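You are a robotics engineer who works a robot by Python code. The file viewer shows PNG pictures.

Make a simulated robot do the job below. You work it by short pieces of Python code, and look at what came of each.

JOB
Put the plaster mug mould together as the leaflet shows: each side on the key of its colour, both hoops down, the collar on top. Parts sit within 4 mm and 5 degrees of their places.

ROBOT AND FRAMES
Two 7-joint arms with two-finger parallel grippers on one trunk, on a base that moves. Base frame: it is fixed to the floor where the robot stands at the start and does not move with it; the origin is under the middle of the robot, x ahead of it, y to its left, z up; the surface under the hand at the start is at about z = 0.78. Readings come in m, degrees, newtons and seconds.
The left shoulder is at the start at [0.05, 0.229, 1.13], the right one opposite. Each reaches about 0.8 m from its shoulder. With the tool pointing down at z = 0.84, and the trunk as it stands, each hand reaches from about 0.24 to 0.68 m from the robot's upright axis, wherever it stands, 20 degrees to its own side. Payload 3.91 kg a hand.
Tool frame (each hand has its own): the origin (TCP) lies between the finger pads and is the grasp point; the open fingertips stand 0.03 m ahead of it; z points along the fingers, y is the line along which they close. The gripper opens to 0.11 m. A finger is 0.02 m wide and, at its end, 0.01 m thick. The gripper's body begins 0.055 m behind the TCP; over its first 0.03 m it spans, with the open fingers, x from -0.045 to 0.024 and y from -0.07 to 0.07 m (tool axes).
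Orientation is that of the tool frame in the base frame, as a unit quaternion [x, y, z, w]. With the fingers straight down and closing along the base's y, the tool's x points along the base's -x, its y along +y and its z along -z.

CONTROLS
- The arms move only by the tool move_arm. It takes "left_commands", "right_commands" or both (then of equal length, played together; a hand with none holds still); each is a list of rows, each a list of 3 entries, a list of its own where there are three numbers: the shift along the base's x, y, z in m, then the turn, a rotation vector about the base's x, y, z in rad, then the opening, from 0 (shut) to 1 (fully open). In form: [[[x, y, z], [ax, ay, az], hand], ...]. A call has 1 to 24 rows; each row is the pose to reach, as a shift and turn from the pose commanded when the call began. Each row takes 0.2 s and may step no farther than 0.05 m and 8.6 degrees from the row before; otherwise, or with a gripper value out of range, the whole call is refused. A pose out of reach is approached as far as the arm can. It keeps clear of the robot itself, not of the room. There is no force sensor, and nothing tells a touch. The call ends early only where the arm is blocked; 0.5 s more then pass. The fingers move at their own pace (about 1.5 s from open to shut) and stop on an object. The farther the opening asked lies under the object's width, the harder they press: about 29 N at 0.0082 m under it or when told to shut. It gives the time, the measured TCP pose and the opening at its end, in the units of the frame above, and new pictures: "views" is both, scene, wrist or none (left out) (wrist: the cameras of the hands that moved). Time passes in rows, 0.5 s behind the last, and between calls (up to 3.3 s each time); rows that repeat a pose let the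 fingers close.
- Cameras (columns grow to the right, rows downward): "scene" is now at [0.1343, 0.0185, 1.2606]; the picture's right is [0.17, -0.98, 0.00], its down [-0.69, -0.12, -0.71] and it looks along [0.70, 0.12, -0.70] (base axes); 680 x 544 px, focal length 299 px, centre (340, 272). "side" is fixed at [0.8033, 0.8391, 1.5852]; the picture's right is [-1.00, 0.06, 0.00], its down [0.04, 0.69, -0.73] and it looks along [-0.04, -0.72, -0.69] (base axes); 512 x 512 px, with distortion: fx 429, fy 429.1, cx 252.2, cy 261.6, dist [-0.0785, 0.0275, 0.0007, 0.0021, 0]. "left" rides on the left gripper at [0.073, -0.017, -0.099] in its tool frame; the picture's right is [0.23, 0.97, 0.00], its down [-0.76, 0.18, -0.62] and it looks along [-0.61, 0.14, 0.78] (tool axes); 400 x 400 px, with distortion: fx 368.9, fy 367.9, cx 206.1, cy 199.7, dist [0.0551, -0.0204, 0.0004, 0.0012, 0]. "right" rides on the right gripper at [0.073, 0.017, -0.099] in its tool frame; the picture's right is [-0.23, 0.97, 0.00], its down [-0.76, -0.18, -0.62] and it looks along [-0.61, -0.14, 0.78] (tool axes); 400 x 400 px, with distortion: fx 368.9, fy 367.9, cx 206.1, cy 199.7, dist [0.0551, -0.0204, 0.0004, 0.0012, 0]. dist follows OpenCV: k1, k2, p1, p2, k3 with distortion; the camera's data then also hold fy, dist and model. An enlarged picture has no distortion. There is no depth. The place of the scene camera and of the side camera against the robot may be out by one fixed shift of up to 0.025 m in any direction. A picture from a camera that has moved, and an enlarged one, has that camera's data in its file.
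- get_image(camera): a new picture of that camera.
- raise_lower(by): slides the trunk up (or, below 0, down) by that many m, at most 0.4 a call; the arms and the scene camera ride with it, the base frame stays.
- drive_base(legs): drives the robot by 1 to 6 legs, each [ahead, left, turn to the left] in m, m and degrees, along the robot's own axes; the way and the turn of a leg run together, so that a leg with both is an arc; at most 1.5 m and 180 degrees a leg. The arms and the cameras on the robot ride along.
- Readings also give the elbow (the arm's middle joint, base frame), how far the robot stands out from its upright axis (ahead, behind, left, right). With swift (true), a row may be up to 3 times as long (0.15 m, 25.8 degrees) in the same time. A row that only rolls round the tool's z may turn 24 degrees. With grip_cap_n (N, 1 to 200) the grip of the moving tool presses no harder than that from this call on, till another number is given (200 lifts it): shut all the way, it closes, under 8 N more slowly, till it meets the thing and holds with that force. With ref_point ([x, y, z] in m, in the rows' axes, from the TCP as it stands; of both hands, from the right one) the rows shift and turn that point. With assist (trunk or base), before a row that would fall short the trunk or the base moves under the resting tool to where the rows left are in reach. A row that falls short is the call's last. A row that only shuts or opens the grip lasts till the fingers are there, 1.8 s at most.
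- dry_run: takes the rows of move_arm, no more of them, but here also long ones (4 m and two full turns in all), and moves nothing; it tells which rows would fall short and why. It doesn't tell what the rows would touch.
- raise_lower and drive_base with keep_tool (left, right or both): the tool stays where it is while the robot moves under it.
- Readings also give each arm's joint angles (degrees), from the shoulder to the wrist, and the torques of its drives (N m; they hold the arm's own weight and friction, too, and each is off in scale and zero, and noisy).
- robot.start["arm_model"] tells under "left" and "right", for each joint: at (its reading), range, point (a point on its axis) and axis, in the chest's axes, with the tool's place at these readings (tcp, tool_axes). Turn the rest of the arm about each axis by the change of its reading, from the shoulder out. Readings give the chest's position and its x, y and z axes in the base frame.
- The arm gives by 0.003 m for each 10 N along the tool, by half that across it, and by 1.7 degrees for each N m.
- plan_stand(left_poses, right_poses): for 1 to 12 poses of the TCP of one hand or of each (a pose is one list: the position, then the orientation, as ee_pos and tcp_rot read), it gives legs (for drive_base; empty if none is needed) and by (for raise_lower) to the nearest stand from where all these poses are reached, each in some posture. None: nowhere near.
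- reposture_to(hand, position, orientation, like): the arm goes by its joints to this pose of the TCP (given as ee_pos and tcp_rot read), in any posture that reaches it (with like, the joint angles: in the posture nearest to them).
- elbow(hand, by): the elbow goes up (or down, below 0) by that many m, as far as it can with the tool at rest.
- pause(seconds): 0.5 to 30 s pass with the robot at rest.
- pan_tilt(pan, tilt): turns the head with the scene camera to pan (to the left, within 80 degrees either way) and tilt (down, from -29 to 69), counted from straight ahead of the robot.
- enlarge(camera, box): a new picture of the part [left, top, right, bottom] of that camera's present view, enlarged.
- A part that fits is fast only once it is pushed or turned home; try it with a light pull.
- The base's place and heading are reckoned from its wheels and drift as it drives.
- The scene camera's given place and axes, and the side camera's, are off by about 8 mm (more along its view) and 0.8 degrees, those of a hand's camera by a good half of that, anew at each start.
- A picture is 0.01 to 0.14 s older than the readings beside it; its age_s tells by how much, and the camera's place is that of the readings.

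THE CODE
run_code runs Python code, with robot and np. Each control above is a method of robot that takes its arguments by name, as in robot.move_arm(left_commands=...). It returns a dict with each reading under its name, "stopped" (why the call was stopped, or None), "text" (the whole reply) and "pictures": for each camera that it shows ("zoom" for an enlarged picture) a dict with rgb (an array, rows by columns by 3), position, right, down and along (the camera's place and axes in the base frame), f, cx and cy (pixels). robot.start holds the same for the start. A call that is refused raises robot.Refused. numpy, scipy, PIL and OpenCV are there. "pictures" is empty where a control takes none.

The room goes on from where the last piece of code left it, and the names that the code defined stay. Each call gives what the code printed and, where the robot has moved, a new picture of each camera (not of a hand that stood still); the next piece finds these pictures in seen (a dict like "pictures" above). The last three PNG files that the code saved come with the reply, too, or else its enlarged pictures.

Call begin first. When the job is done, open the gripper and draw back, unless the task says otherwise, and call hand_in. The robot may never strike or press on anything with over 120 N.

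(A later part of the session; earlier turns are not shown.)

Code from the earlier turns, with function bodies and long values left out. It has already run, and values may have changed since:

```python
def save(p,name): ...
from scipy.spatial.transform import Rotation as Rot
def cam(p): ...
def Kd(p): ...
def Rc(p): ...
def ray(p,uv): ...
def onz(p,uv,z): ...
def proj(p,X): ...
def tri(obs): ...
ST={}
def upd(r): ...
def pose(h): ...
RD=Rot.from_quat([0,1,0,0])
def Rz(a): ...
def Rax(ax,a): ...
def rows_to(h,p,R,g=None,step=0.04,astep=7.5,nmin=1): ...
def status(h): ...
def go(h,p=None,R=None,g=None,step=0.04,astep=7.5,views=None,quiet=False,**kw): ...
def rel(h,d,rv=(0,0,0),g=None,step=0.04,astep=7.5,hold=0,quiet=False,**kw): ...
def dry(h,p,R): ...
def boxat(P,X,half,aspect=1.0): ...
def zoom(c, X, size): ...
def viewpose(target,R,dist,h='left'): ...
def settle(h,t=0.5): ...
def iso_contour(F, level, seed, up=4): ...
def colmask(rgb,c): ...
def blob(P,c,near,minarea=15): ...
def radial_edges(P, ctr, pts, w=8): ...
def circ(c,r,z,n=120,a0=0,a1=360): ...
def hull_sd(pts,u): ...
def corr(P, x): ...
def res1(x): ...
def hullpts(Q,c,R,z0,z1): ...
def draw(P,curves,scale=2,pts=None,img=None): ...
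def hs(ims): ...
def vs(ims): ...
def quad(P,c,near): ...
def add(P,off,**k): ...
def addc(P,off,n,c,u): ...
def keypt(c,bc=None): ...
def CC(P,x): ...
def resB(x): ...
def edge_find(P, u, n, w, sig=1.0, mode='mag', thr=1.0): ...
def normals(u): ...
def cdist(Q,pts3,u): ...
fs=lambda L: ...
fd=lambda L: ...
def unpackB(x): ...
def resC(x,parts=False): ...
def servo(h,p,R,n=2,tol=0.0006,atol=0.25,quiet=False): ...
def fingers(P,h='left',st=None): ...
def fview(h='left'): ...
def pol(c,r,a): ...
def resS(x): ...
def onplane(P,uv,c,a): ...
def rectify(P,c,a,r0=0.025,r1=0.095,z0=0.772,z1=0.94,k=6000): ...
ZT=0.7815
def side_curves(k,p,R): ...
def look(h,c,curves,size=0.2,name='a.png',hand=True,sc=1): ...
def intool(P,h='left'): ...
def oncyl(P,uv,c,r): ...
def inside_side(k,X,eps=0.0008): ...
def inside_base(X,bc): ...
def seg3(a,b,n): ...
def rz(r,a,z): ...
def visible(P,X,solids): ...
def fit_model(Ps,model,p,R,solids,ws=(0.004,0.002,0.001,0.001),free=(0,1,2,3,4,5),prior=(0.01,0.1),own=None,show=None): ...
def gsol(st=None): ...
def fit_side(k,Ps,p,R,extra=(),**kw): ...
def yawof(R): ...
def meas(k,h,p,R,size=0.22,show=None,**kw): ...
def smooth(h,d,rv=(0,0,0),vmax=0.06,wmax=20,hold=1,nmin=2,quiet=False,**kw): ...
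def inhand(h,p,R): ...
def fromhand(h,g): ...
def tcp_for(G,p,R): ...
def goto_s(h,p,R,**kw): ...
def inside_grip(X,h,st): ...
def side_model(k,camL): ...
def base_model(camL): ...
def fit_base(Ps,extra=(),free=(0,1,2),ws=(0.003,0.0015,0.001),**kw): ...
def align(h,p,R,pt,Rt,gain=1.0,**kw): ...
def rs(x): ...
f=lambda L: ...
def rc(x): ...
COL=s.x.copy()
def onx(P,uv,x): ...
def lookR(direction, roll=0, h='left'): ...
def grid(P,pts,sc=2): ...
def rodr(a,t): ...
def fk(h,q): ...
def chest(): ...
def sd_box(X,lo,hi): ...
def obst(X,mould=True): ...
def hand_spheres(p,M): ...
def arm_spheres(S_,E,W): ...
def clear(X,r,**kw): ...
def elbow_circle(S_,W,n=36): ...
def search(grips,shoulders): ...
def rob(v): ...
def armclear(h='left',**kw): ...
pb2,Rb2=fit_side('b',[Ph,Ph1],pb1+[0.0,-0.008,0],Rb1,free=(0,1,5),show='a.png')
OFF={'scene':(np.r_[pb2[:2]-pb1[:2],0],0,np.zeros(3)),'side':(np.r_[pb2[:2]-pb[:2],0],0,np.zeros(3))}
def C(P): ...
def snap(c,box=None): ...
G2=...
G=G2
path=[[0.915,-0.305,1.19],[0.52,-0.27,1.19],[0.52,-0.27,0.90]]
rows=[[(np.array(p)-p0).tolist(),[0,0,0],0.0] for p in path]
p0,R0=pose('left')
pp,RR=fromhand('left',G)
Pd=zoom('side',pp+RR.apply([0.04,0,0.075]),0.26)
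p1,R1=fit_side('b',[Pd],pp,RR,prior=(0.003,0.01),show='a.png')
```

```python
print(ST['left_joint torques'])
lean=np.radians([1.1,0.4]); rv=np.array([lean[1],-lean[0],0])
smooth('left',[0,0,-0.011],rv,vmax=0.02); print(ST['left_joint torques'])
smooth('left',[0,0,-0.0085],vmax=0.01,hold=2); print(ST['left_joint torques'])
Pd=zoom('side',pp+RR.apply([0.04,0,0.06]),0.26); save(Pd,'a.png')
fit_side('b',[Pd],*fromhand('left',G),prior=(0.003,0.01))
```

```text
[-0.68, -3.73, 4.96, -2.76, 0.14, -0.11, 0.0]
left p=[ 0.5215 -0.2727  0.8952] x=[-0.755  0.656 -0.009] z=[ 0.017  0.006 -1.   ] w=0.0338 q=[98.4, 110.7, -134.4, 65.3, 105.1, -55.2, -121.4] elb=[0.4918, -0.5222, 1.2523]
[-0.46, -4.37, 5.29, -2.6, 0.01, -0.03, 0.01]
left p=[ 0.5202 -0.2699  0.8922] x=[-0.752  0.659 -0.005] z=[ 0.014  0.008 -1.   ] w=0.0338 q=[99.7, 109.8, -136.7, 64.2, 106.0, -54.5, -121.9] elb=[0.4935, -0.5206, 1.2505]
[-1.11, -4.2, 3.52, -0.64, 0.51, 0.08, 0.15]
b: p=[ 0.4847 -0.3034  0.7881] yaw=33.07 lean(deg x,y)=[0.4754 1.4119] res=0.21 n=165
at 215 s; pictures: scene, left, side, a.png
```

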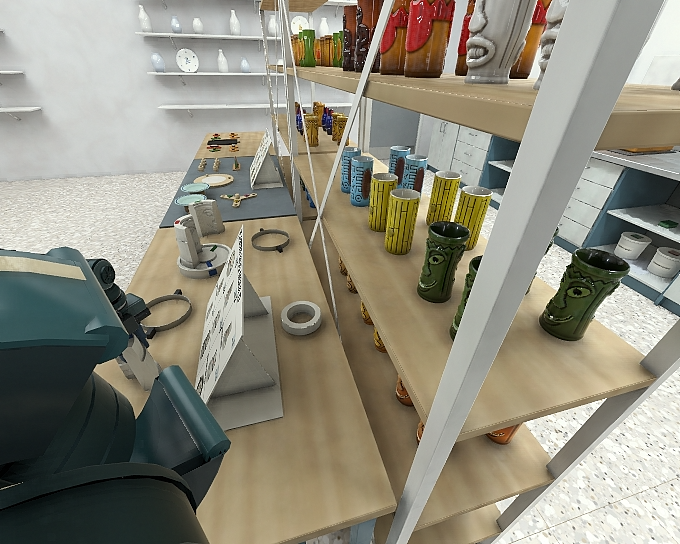

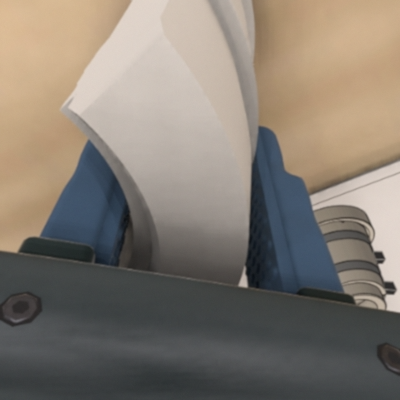

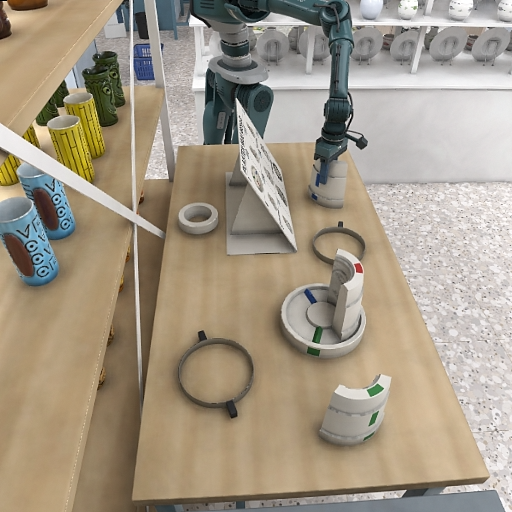

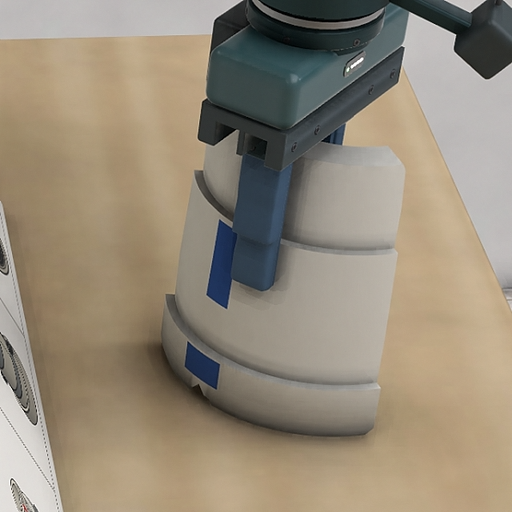

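```python
rel('left',[0,0,0],g=0.37,hold=1,quiet=True)
rel('left',[0,0,0],g=0.52,hold=1)
smooth('left',[0,0,0.12],vmax=0.1,quiet=True)
Pd=zoom('side',pp+RR.apply([0.04,0,0.06]),0.26)
pbs,Rbs=fit_side('b',[Pd],np.r_[0.485,-0.31,ZT],Rz(33.2),free=(0,1,5))
goto_s('left',[0.55,-0.28,1.15],Rz(-10)*RD,vmax=0.2,wmax=35,hold=0)
goto_s('left',[0.905,-0.25,1.15],Rz(35)*RD,vmax=0.2,wmax=35); print(armclear())
def collar_model(camL):
    ac=np.degrees(np.arctan2(camL[1],camL[0]))
    return [(circ((0,0),CR[1],CR[2],48,0,352.5),1),(circ((0,0),CR[0],CR[2]-0.0016,30,ac-100,ac+100),0.7),(circ((0,0),CR[0]-0.0015,CR[2],20,ac+125,ac+235),1),(circ((0,0),CR[0],CR[3],24,ac-75,ac+75),0.7)]
CR=[0.058,0.041,0.0368,0.009]
def inside_collar(X,eps=0.0008):
    r=np.hypot(X[...,0],X[...,1]);z=X[...,2]
    return (z<CR[2]-eps-0.001)&(z>CR[3]+eps)&(r>CR[1]+eps)&(r<CR[0]-eps)
def fit_collar(Ps,p,R,extra=(),**kw):
    sol=gsol(Ps[0]['st'])+list(extra)
    kw.setdefault('free',(0,1,2,3,4))
    p,R,e,n=fit_model(Ps,collar_model,p,R,sol,own=inside_collar,**kw)
    z=R.apply([0,0,1]); print(f'collar p={p} lean={np.degrees(z[:2])} res={e:.2f} n={n}')
    return p,R
pc0=np.r_[COL[:2]+OFF['side'][0][:2],ZT]
Zs_c=zoom('scene',pc0+[0,0,0.02],0.18);Zd_c=zoom('side',pc0+[0,0,0.02],0.2)
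pc1,_=fit_collar([Zs_c,Zd_c],pc0,Rot.identity(),free=(0,1),show='a.png')
```

```text
left p=[ 0.5218 -0.2708  0.8867] x=[-0.752  0.659 -0.014] z=[ 0.024  0.006 -1.   ] w=0.057 q=[101.0, 109.6, -138.5, 63.2, 107.2, -54.1, -123.0] elb=[0.4967, -0.5198, 1.2438]
b: p=[ 0.4835 -0.3085  0.7815] yaw=33.32 lean(deg x,y)=[0. 0.] res=0.27 n=245
left p=[ 0.5508 -0.2804  1.1497] x=[-0.985  0.175  0.   ] z=[ 0.     0.004 -1.   ] w=0.057 q=[77.4, 121.7, -75.2, 82.6, 96.1, -94.6, -79.2] elb=[0.4617, -0.5673, 1.3142]
left p=[ 0.9034 -0.249   1.1509] x=[-0.817 -0.576 -0.001] z=[ 0.003 -0.001 -1.   ] w=0.057 q=[77.6, 72.3, -61.3, 72.8, 81.2, -104.9, 2.4] elb=[0.669, -0.4221, 1.2696]
((np.float64(0.05407717914980253), 'shelf'), (np.float64(0.06207717914980253), 'shelf'))
collar p=[ 0.9072 -0.1735  0.7815] lean=[0. 0.] res=0.15 n=198
at 224 s; pictures: scene, left, side, a.png
```

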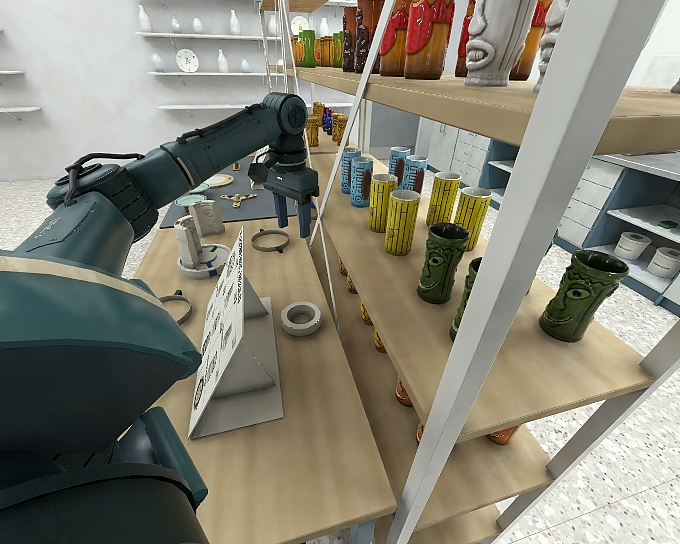

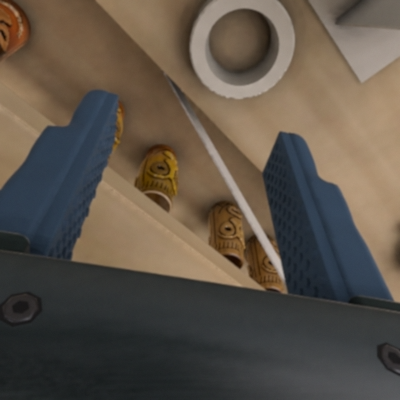

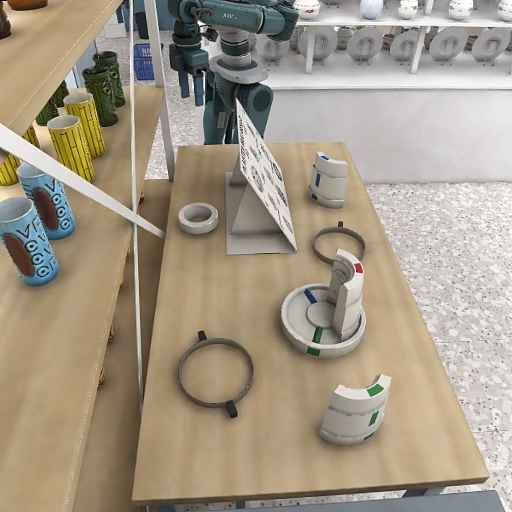

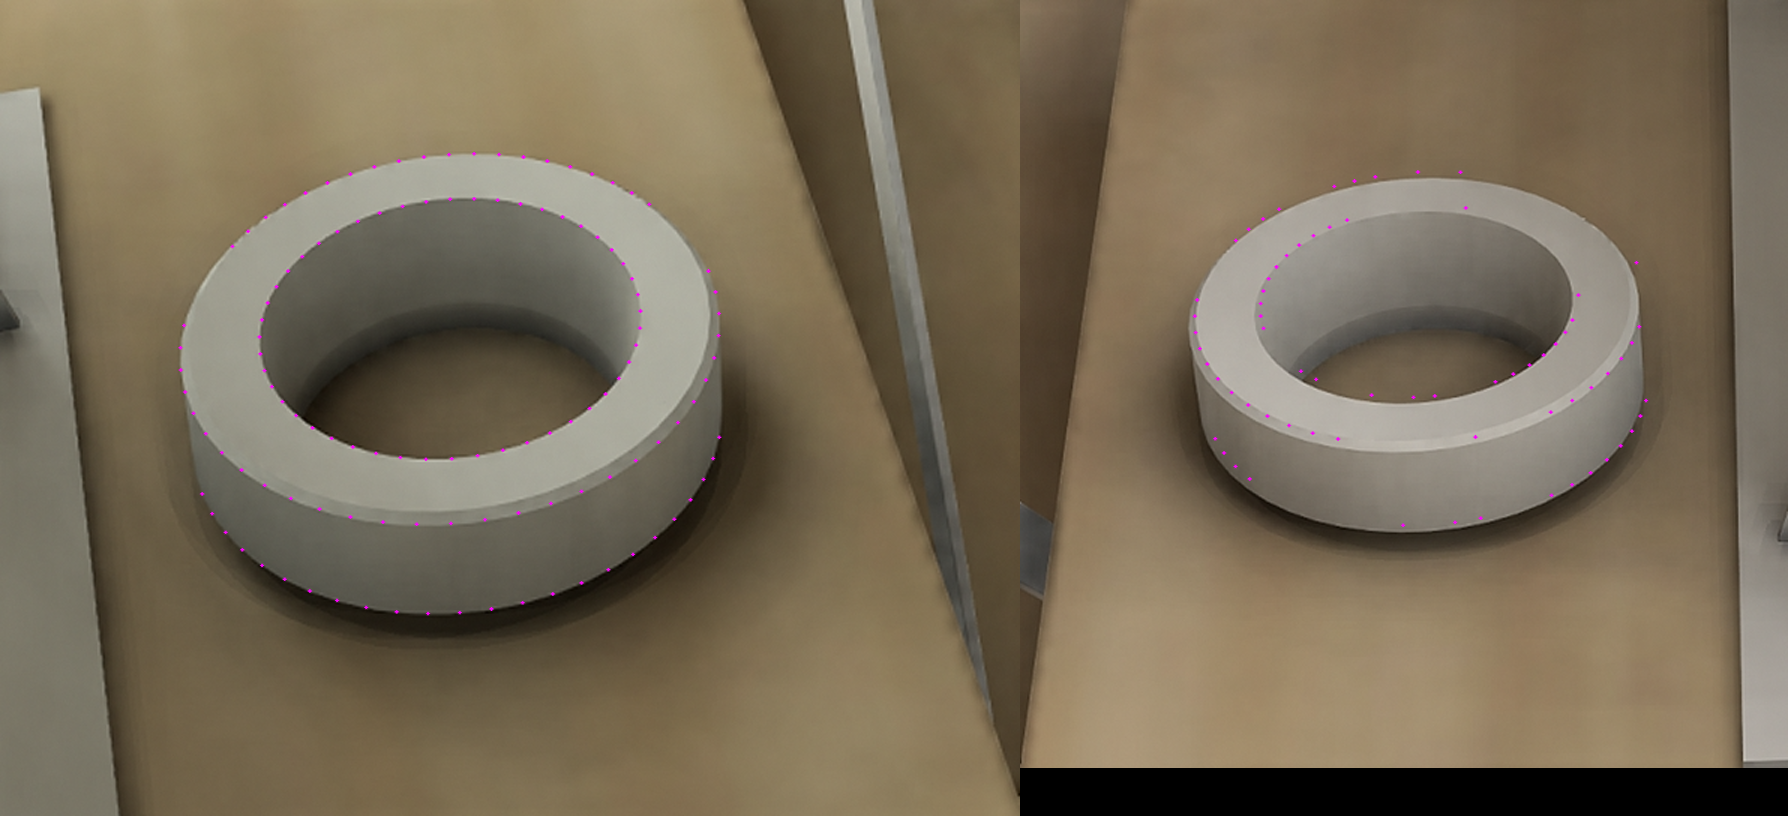

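```python
upd(robot.elbow(hand='left',by=0.1)); print(status('left'))
r=upd(robot.raise_lower(by=-0.085)); print(r['stopped'],status('left'),armclear(),ST['chest position'],ST['stands out'])
aC=-58.
Rg=Rz(aC+90)*RD; pg=np.r_[pol(pc1,0.049,aC),0.795+0.03]
print(pg,dry('left',pg,Rg))
goto_s('left',np.r_[pg[:2],1.05],Rg,vmax=0.1,hold=0); print(armclear())
rel('left',[0,0,0],g=0.42,quiet=True)
smooth('left',[0,0,-0.11],vmax=0.08); print(armclear())
Ph=snap('left'); pc2,_=fit_collar([Ph],pc1,Rot.identity(),free=(0,1),show='b.png')
save(hs([zoom('scene',[0.87,-0.28,1.03],0.4)['rgb'],zoom('side',[0.87,-0.28,1.03],0.45)['rgb']]),'a.png')
```

```text
left p=[ 0.9028 -0.249   1.1508] x=[-0.82  -0.572 -0.001] z=[ 0.003 -0.001 -1.   ] w=0.057 q=[136.8, 66.4, -146.4, 72.6, 110.0, -84.1, 0.1] elb=[0.6713, -0.4366, 1.3655]
None left p=[ 0.9029 -0.249   1.0674] x=[-0.82  -0.572 -0.001] z=[ 0.003 -0.001 -1.   ] w=0.057 q=[137.5, 66.4, -147.0, 72.7, 110.2, -84.2, 0.1] elb=[0.666, -0.4365, 1.2797] ((np.float64(0.054576463777274146), 'shelf'), (np.float64(0.06257646377727415), 'shelf')) [0.8004, -0.9504, 1.1927] [0.496, 0.295, 0.604, 0.459]
[ 0.9332 -0.2151  0.825 ] every row is in reach
left p=[ 0.9311 -0.2174  1.0482] x=[-0.847 -0.532 -0.003] z=[ 0.001  0.004 -1.   ] w=0.057 q=[119.8, 60.5, -133.6, 57.6, 111.2, -83.6, -8.7] elb=[0.7161, -0.4235, 1.2636]
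((np.float64(0.026054620571754054), 'shelf'), (np.float64(0.034054620571754055), 'shelf'))
left p=[ 0.9333 -0.2156  0.938 ] x=[-0.848 -0.531  0.002] z=[-0.002 -0.001 -1.   ] w=0.046 q=[100.7, 61.5, -123.4, 56.1, 108.2, -73.4, -8.7] elb=[0.7266, -0.4192, 1.2053]
((np.float64(0.02333470968232392), 'shelf'), (np.float64(0.03133470968232392), 'shelf'))
collar p=[ 0.9079 -0.1761  0.7815] lean=[0. 0.] res=0.24 n=77
at 233 s; pictures: scene, right, left, side, b.png, a.png
```

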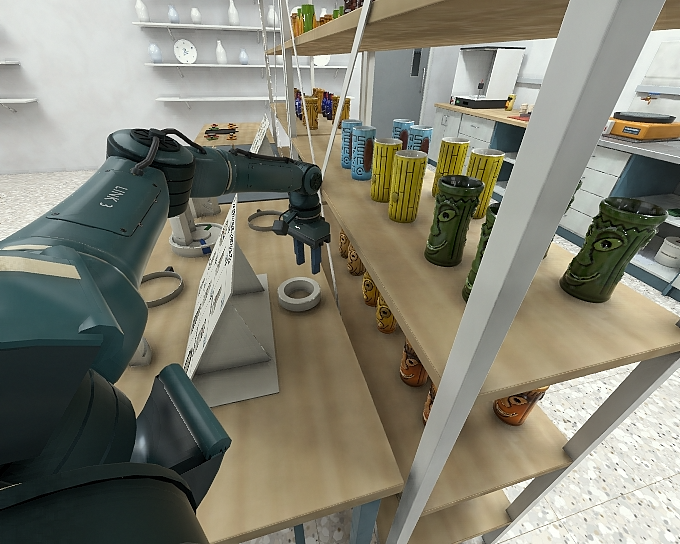

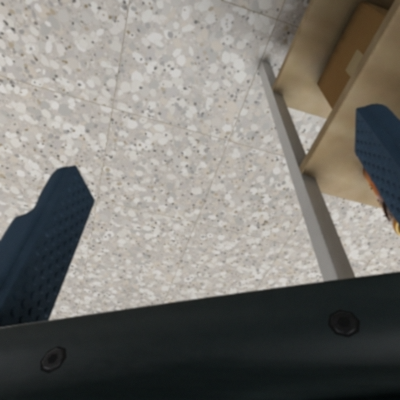

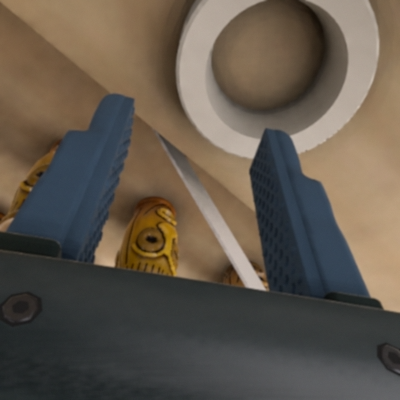

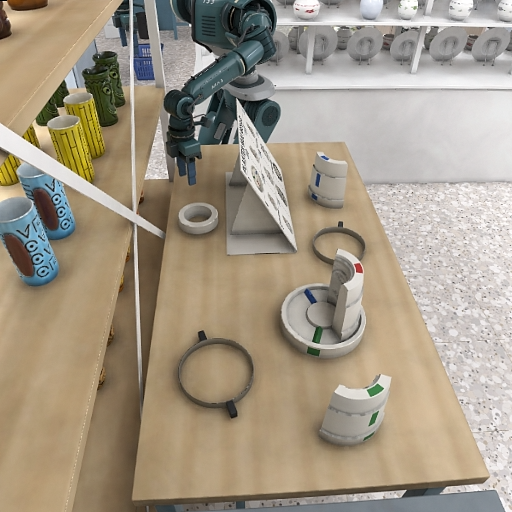

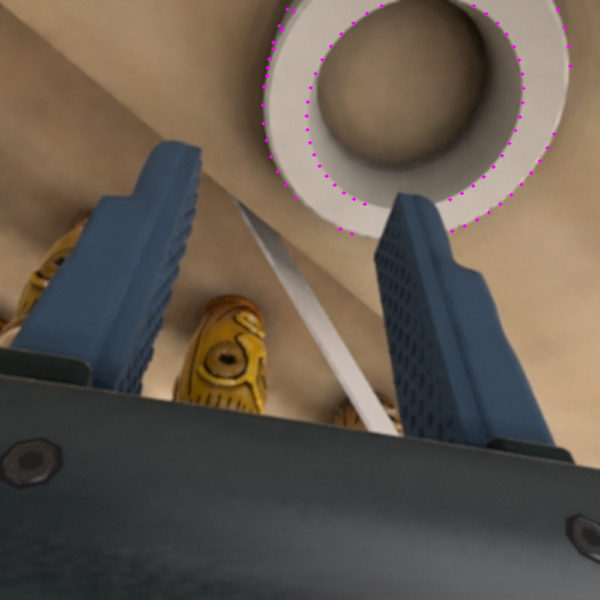

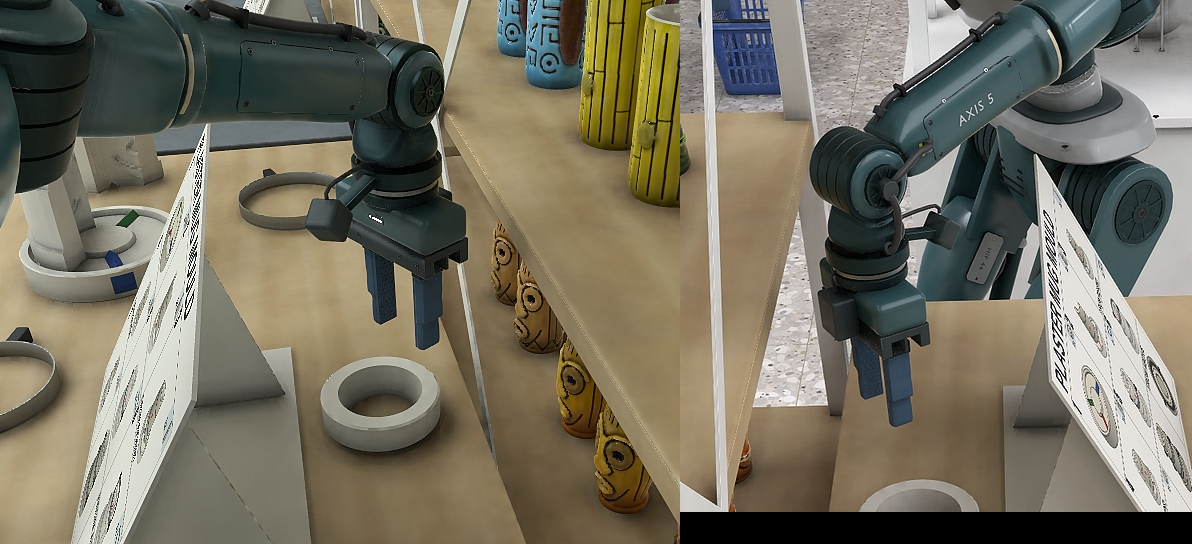

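```python
def armclear(h='left',**kw):
    cp,cR=chest();t,T,pts,_=fk(h,ST[h+'_joint angles']);pts=cp+pts@cR.T;p,R=pose(h)
    X1,r1=hand_spheres(p,R.as_matrix());X2,r2=arm_spheres(pts[1],np.array(ST[h+'_elbow']),p-0.19*R.as_matrix()[:,2])
    d1=obst(X1,**kw);d2=obst(X2,**kw)
    return ' '.join(f'{k}:{(d1[k]-r1).min():.3f}/{(d2[k]-r2).min():.3f}' for k in d1)
pg=np.r_[pol(pc2,0.049,aC),0.825]; print(pg)
goto_s('left',pg+[0,0,0.07],Rg,vmax=0.06); print(armclear())
upd(robot.elbow(hand='left',by=0.03)); print(status('left'),armclear())
smooth('left',[0,0,-0.035],vmax=0.05); print(armclear())
Ph=snap('left'); pc3,_=fit_collar([Ph],pc2,Rot.identity(),free=(0,1))
Ps=look('left',pg+[-0.02,0.03,0.0],[circ(pc3,0.058,0.8167),circ(pc3,0.041,0.8183)]+fingers(None,'left',ST),size=0.2)
```

```text
[ 0.9339 -0.2176  0.825 ]
left p=[ 0.9336 -0.2177  0.8954] x=[-0.848 -0.531  0.002] z=[-0.002 -0.001 -1.   ] w=0.046 q=[93.0, 59.7, -122.1, 53.6, 109.7, -67.7, -9.6] elb=[0.7373, -0.4184, 1.1933]
board:0.041/0.053 gusset:0.088/0.137 shelf:0.023/0.031 table:0.159/0.254 mould:0.396/0.436
left p=[ 0.9336 -0.2178  0.8956] x=[-0.848 -0.531 -0.   ] z=[ 0.  0. -1.] w=0.046 q=[104.5, 54.4, -147.1, 54.1, 127.2, -61.1, -13.7] elb=[0.7594, -0.4223, 1.2212] board:0.040/0.069 gusset:0.088/0.150 shelf:0.023/0.031 table:0.159/0.254 mould:0.396/0.436
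left p=[ 0.9343 -0.2169  0.8593] x=[-0.848 -0.531  0.002] z=[-0.002 -0.001 -1.   ] w=0.046 q=[93.0, 54.8, -135.0, 49.6, 122.0, -60.4, -13.7] elb=[0.7616, -0.4176, 1.1878]
board:0.059/0.042 gusset:0.084/0.119 shelf:0.022/0.030 table:0.123/0.218 mould:0.395/0.428
collar p=[ 0.908  -0.1738  0.7815] lean=[0. 0.] res=0.07 n=63
at 238 s; pictures: scene, left, side, a.png
```

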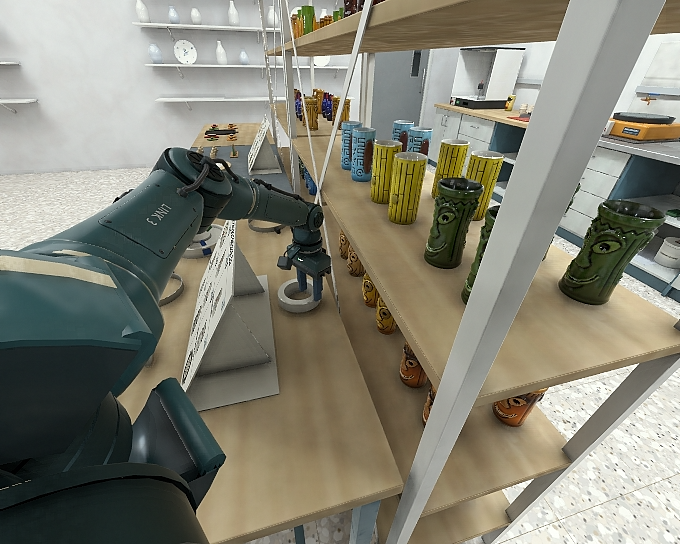

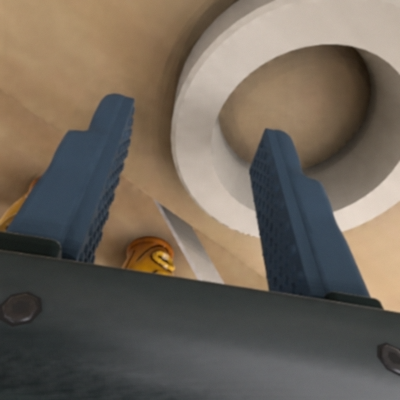

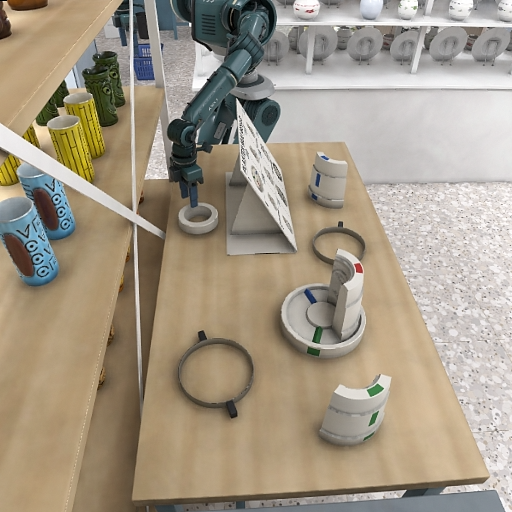

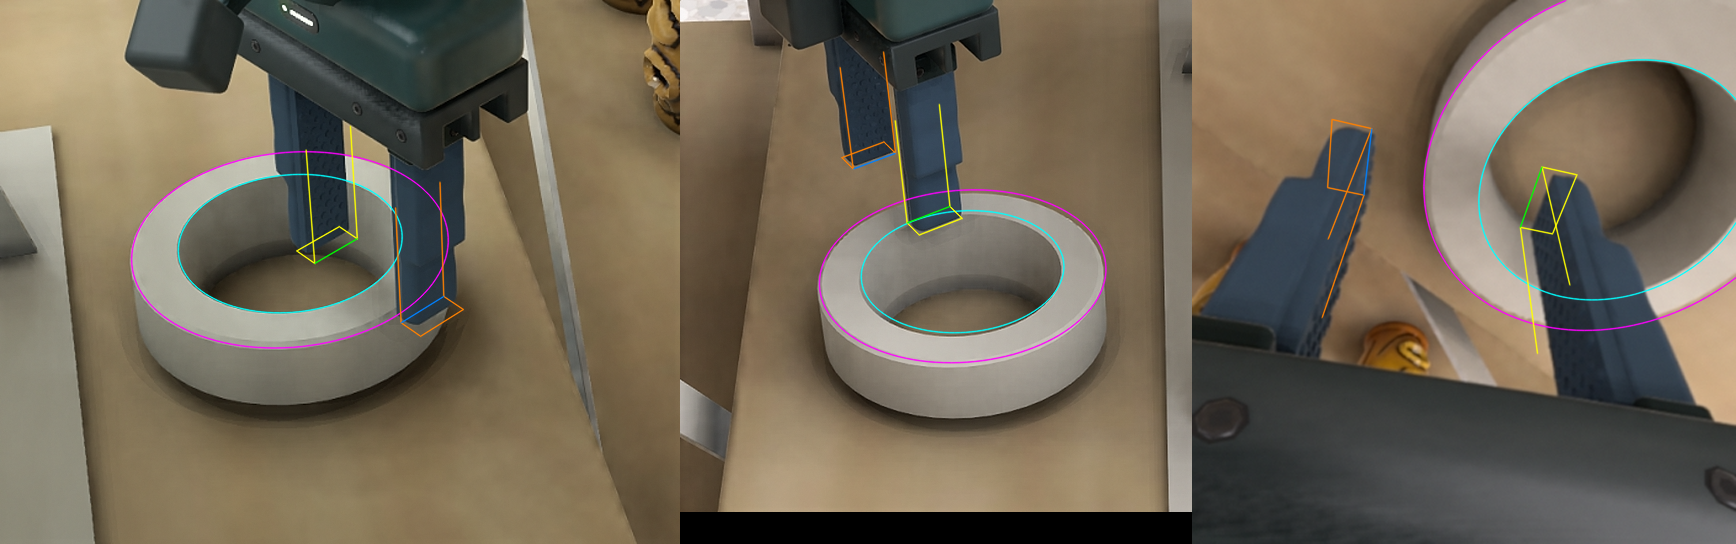

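```python
upd(robot.elbow(hand='left',by=0.03)); print(status('left'),armclear())
smooth('left',[0,0.001,-0.018],vmax=0.04,hold=0); print(armclear())
upd(robot.elbow(hand='left',by=0.02)); print(armclear())
smooth('left',[0,0,-0.018],vmax=0.04); print(armclear())
rel('left',[0,0,0],g=0.22,quiet=True)
rel('left',[0,0,0],g=0.0,hold=4)
smooth('left',[0,0,0.012],vmax=0.015,hold=3)
Ps=[zoom('scene',pc3+[0,0,0.03],0.18),zoom('side',pc3+[0,0,0.03],0.2),snap('left')]
pc4,Rc4=fit_collar([Ps[0],Ps[2]],pc3+[0,0,0.012],Rot.identity(),show='a.png'); save(Ps[1],'b.png')
```

```text
left p=[ 0.9333 -0.2167  0.8587] x=[-0.848 -0.531  0.004] z=[-0.004 -0.001 -1.   ] w=0.046 q=[93.2, 54.1, -137.1, 49.1, 124.0, -59.6, -14.5] elb=[0.7649, -0.4203, 1.1924] board:0.059/0.044 gusset:0.084/0.121 shelf:0.023/0.031 table:0.122/0.217 mould:0.395/0.427
left p=[ 0.9338 -0.2161  0.8409] x=[-0.848 -0.531  0.002] z=[-0.002 -0.001 -1.   ] w=0.046 q=[85.2, 53.9, -126.8, 45.2, 119.1, -60.2, -14.8] elb=[0.7677, -0.4222, 1.1715]
board:0.068/0.029 gusset:0.084/0.104 shelf:0.023/0.031 table:0.104/0.199 mould:0.394/0.424
board:0.068/0.043 gusset:0.084/0.113 shelf:0.023/0.031 table:0.104/0.199 mould:0.394/0.424
left p=[ 0.9339 -0.2161  0.825 ] x=[-0.848 -0.531  0.002] z=[-0.002 -0.001 -1.   ] w=0.046 q=[85.9, 49.9, -138.6, 42.1, 131.6, -56.0, -19.0] elb=[0.7843, -0.4232, 1.171]
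board:0.076/0.029 gusset:0.084/0.099 shelf:0.023/0.031 table:0.088/0.183 mould:0.394/0.422
left p=[ 0.9344 -0.216   0.8252] x=[-0.85  -0.527  0.   ] z=[-0.004  0.005 -1.   ] w=0.0206 q=[86.0, 49.8, -138.7, 42.2, 131.4, -55.8, -18.8] elb=[0.7843, -0.4232, 1.171]
left p=[ 0.934  -0.2171  0.8356] x=[-0.848 -0.531  0.002] z=[-0.001 -0.002 -1.   ] w=0.0204 q=[81.7, 53.9, -121.7, 43.8, 116.5, -60.7, -14.9] elb=[0.7635, -0.4237, 1.1642]
collar p=[ 0.9067 -0.175   0.7908] lean=[-0.6833  1.0062] res=0.10 n=86
at 247 s; pictures: scene, left, side, a.png, b.png
```

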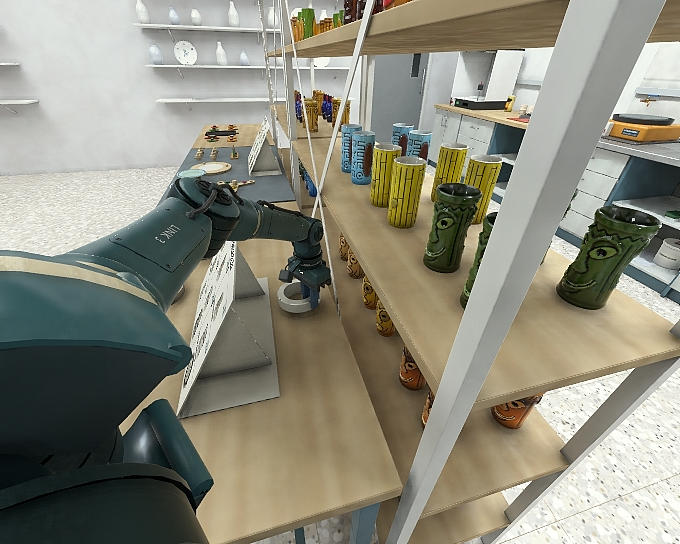

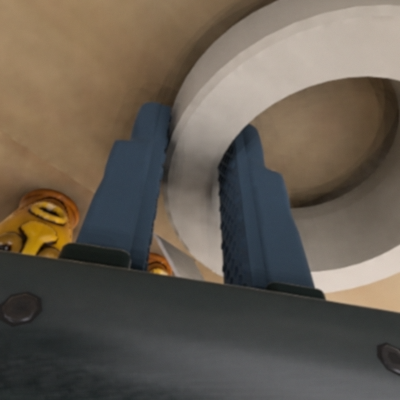

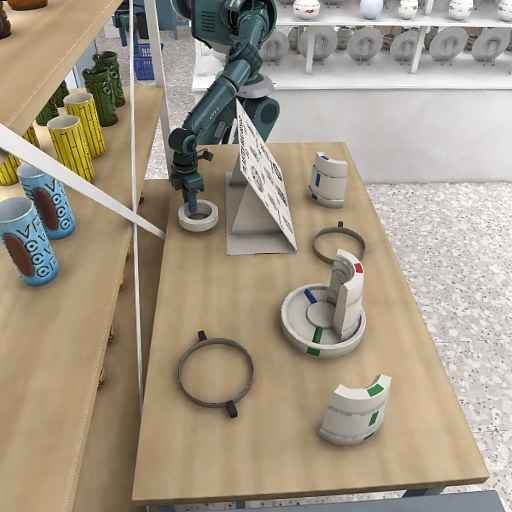

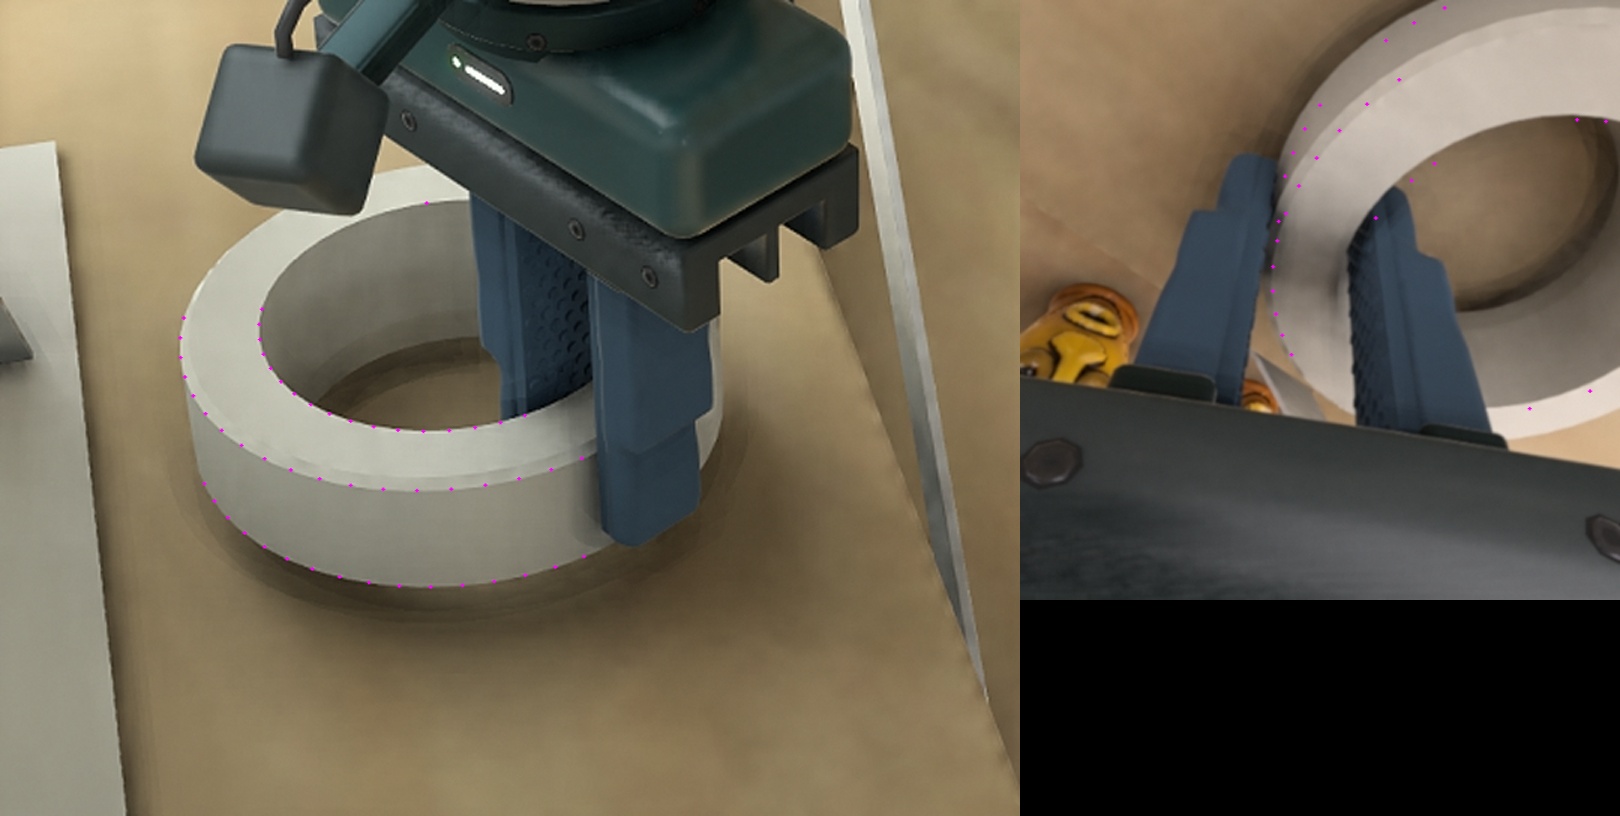

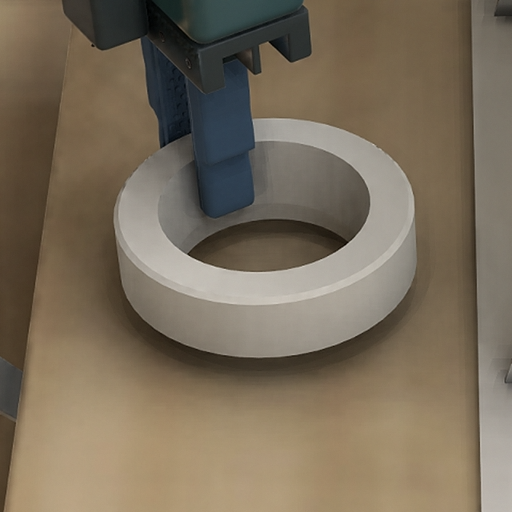

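```python
H0=snap('left'); print(armclear())
ims=[H0['rgb']]
for dz in (0.015,0.03,0.05):
    smooth('left',[0,0,dz],vmax=0.025,hold=2); print(armclear())
    H=snap('left'); ims.append(H['rgb'])
    if abs(ST['left_grip_width']-0.0204)>0.001: break
save(hs(ims),'a.png')
```

```text
board:0.071/0.022 gusset:0.084/0.098 shelf:0.023/0.031 table:0.099/0.194 mould:0.395/0.424
left p=[ 0.9336 -0.2157  0.85  ] x=[-0.848 -0.531  0.002] z=[-0.001 -0.002 -1.   ] w=0.0204 q=[84.2, 55.3, -121.8, 46.1, 114.9, -62.2, -13.7] elb=[0.7575, -0.4207, 1.1767]
board:0.063/0.032 gusset:0.085/0.110 shelf:0.023/0.031 table:0.113/0.208 mould:0.394/0.425
left p=[ 0.9346 -0.2167  0.8803] x=[-0.848 -0.531  0.002] z=[-0.001 -0.002 -1.   ] w=0.0204 q=[89.0, 58.4, -120.0, 50.8, 110.4, -66.3, -10.9] elb=[0.7441, -0.4168, 1.1853]
board:0.049/0.044 gusset:0.088/0.128 shelf:0.022/0.030 table:0.144/0.239 mould:0.395/0.432
left p=[ 0.9335 -0.2162  0.9312] x=[-0.848 -0.531  0.002] z=[-0.001 -0.002 -1.   ] w=0.0204 q=[95.9, 61.5, -118.8, 55.3, 106.4, -72.5, -8.6] elb=[0.7258, -0.4192, 1.2059]
board:0.032/0.073 gusset:0.095/0.161 shelf:0.023/0.031 table:0.195/0.290 mould:0.396/0.445
at 255 s; pictures: scene, left, side, a.png
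```

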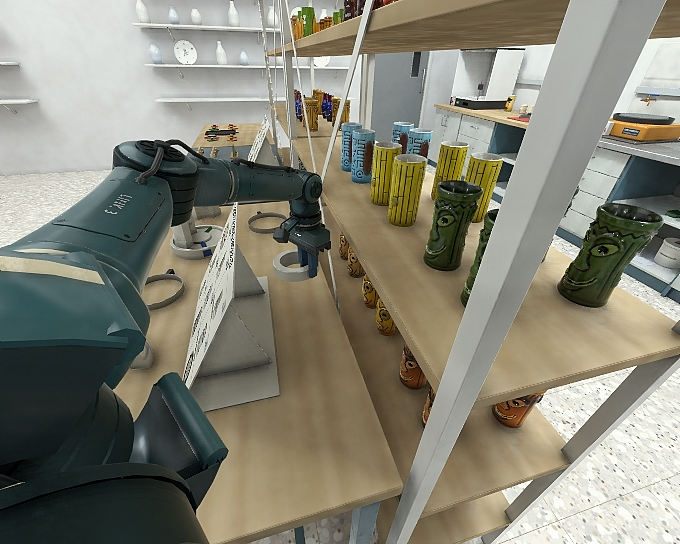

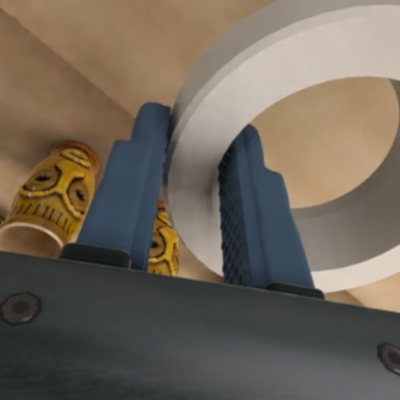

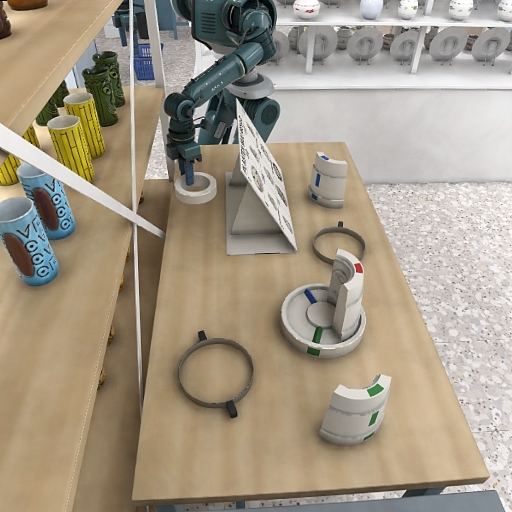

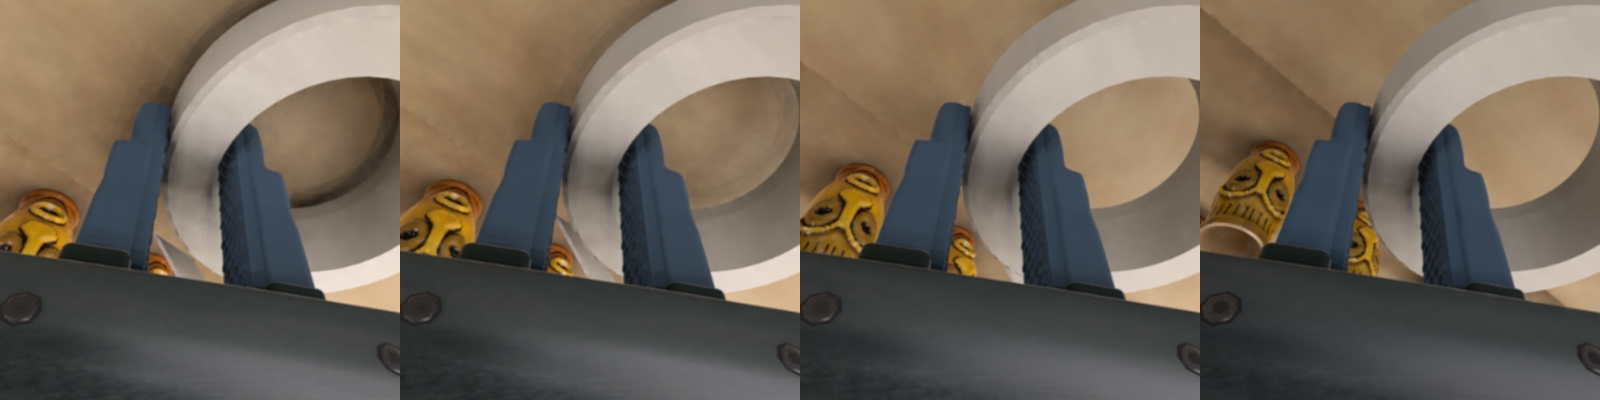

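```python
p0,R0=pose('left')
path=[[p0[0]-0.005,p0[1],1.125],[0.54,-0.48,1.125],[0.54,-0.48,0.824]]
print(robot.dry_run(left_commands=[[(np.array(p)-p0).tolist(),[0,0,0],0.0] for p in path])['text'])
path=[[p0[0]-0.005,p0[1],1.125],[0.54,-0.48,1.125],[0.54,-0.48,0.824]]
smooth('left',[0,0,0.06],vmax=0.05,hold=0,quiet=True); print(armclear())
p0,R0=pose('left'); smooth('left',[-0.005,-0.02,1.125-p0[2]],vmax=0.07); print(armclear())
```

```text
left hand would fall short: row 2, 3 (row 2: joint 2, 6 at its end (1 is at the shoulder); short by 0.021 m and 0.0 degrees; another posture of the arm reaches the last pose; with assist the robot looks for a place from which the rows are in reach)
board:0.056/0.111 gusset:0.128/0.199 shelf:0.023/0.031 table:0.256/0.351 mould:0.406/0.467
left p=[ 0.9288 -0.2356  1.1228] x=[-0.848 -0.531  0.002] z=[-0.001 -0.002 -1.   ] w=0.0204 q=[120.8, 63.7, -116.1, 61.0, 100.6, -98.0, -4.1] elb=[0.699, -0.428, 1.2691]
board:0.160/0.158 gusset:0.239/0.237 shelf:0.028/0.036 table:0.386/0.368 mould:0.466/0.546
at 261 s; pictures: scene, left, side
```

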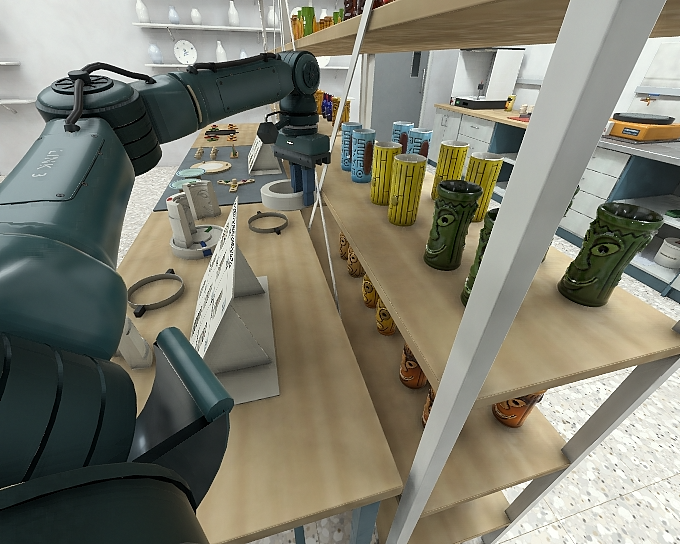

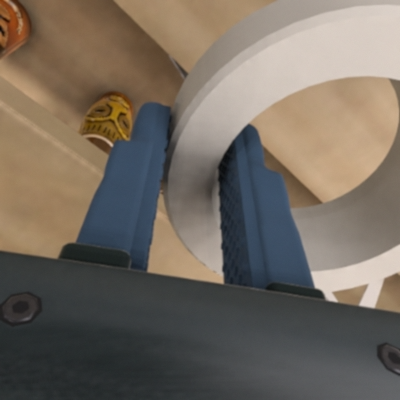

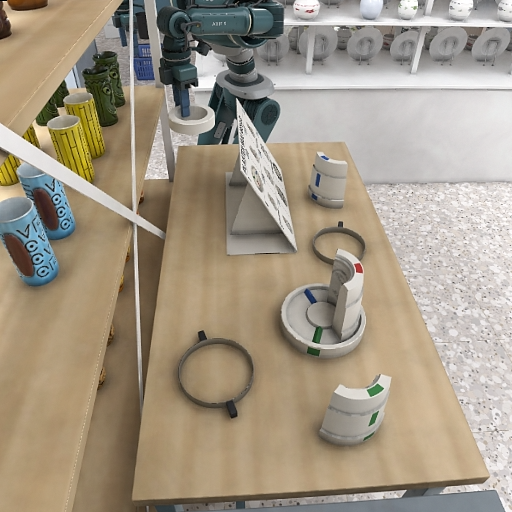

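```python
r=upd(robot.drive_base(legs=[[-0.215,0.095,0]])); print(r['stopped'],ST['robot x, y, heading']); print(status('left'))
p0,R0=pose('left')
path=[[0.56,-0.40,1.11],[0.54,-0.48,0.97],[0.54,-0.48,0.824]]
print(robot.dry_run(left_commands=[[(np.array(p)-p0).tolist(),[0,0,0],0.0] for p in path])['text'])
```

```text
None [0.5611, -0.976, 31.4]
left p=[ 0.6951 -0.2639  1.1234] x=[-0.848 -0.531  0.002] z=[-0.001 -0.002 -1.   ] w=0.0204 q=[120.7, 63.7, -116.1, 61.0, 100.6, -98.0, -4.1] elb=[0.4693, -0.4566, 1.2724]
every row is in reach
at 263 s; pictures: scene, right, left, side
```

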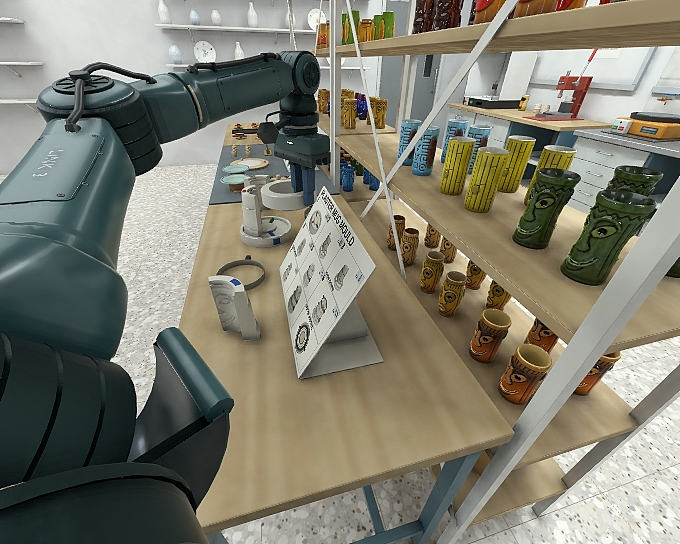

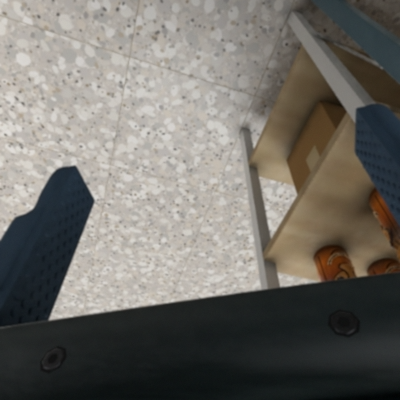

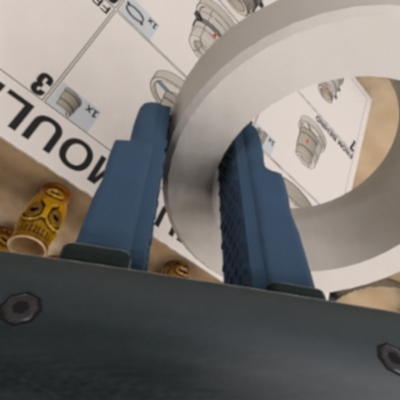

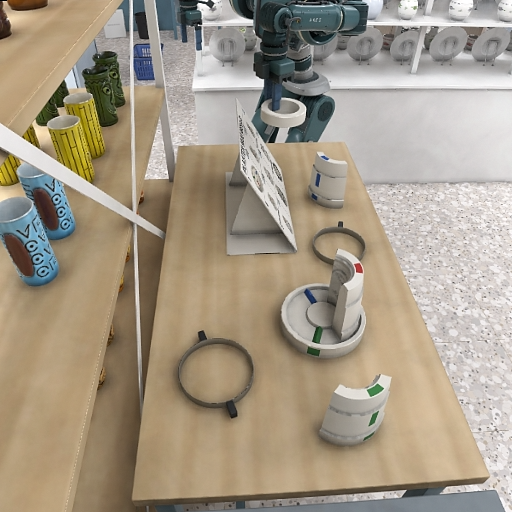

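```python
p0,R0=pose('left')
goto_s('left',[0.55,-0.42,1.11],R0,vmax=0.12,hold=0,quiet=True); print(armclear())
goto_s('left',[0.535,-0.485,0.97],R0,vmax=0.1,hold=0,quiet=True); print(armclear())
goto_s('left',[0.535,-0.485,0.836],R0,vmax=0.08); print(armclear(),ST['left_joint torques'])
p0,_=pose('left')
smooth('left',[0,0,0.8235-p0[2]],vmax=0.012,hold=2); print(ST['left_joint torques'])
save(hs([zoom('scene',[0.51,-0.445,0.82],0.25)['rgb'],zoom('side',[0.51,-0.445,0.82],0.25)['rgb']]),'a.png')
```

```text
board:0.223/0.295 gusset:0.240/0.328 shelf:0.405/0.413 table:0.371/0.326 mould:0.550/0.612
board:0.176/0.228 gusset:0.169/0.233 shelf:0.421/0.429 table:0.235/0.328 mould:0.577/0.616
left p=[ 0.5341 -0.4848  0.8358] x=[-0.848 -0.531  0.002] z=[-0.001 -0.002 -1.   ] w=0.0204 q=[86.9, 102.8, -125.5, 123.1, 67.3, -58.2, 27.5] elb=[0.285, -0.5226, 1.1931]
board:0.108/0.161 gusset:0.148/0.161 shelf:0.423/0.431 table:0.099/0.194 mould:0.572/0.589 [2.25, 0.71, 4.32, 2.09, -0.14, -0.23, 0.02]
left p=[ 0.5345 -0.4851  0.8249] x=[-0.848 -0.531  0.001] z=[-0.007  0.01  -1.   ] w=0.0204 q=[85.9, 100.7, -127.2, 122.2, 65.0, -56.1, 30.1] elb=[0.2947, -0.5173, 1.1898]
[1.6, 1.49, 3.68, 1.76, 0.15, 0.19, -0.07]
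at 275 s; pictures: scene, left, side, a.png
```

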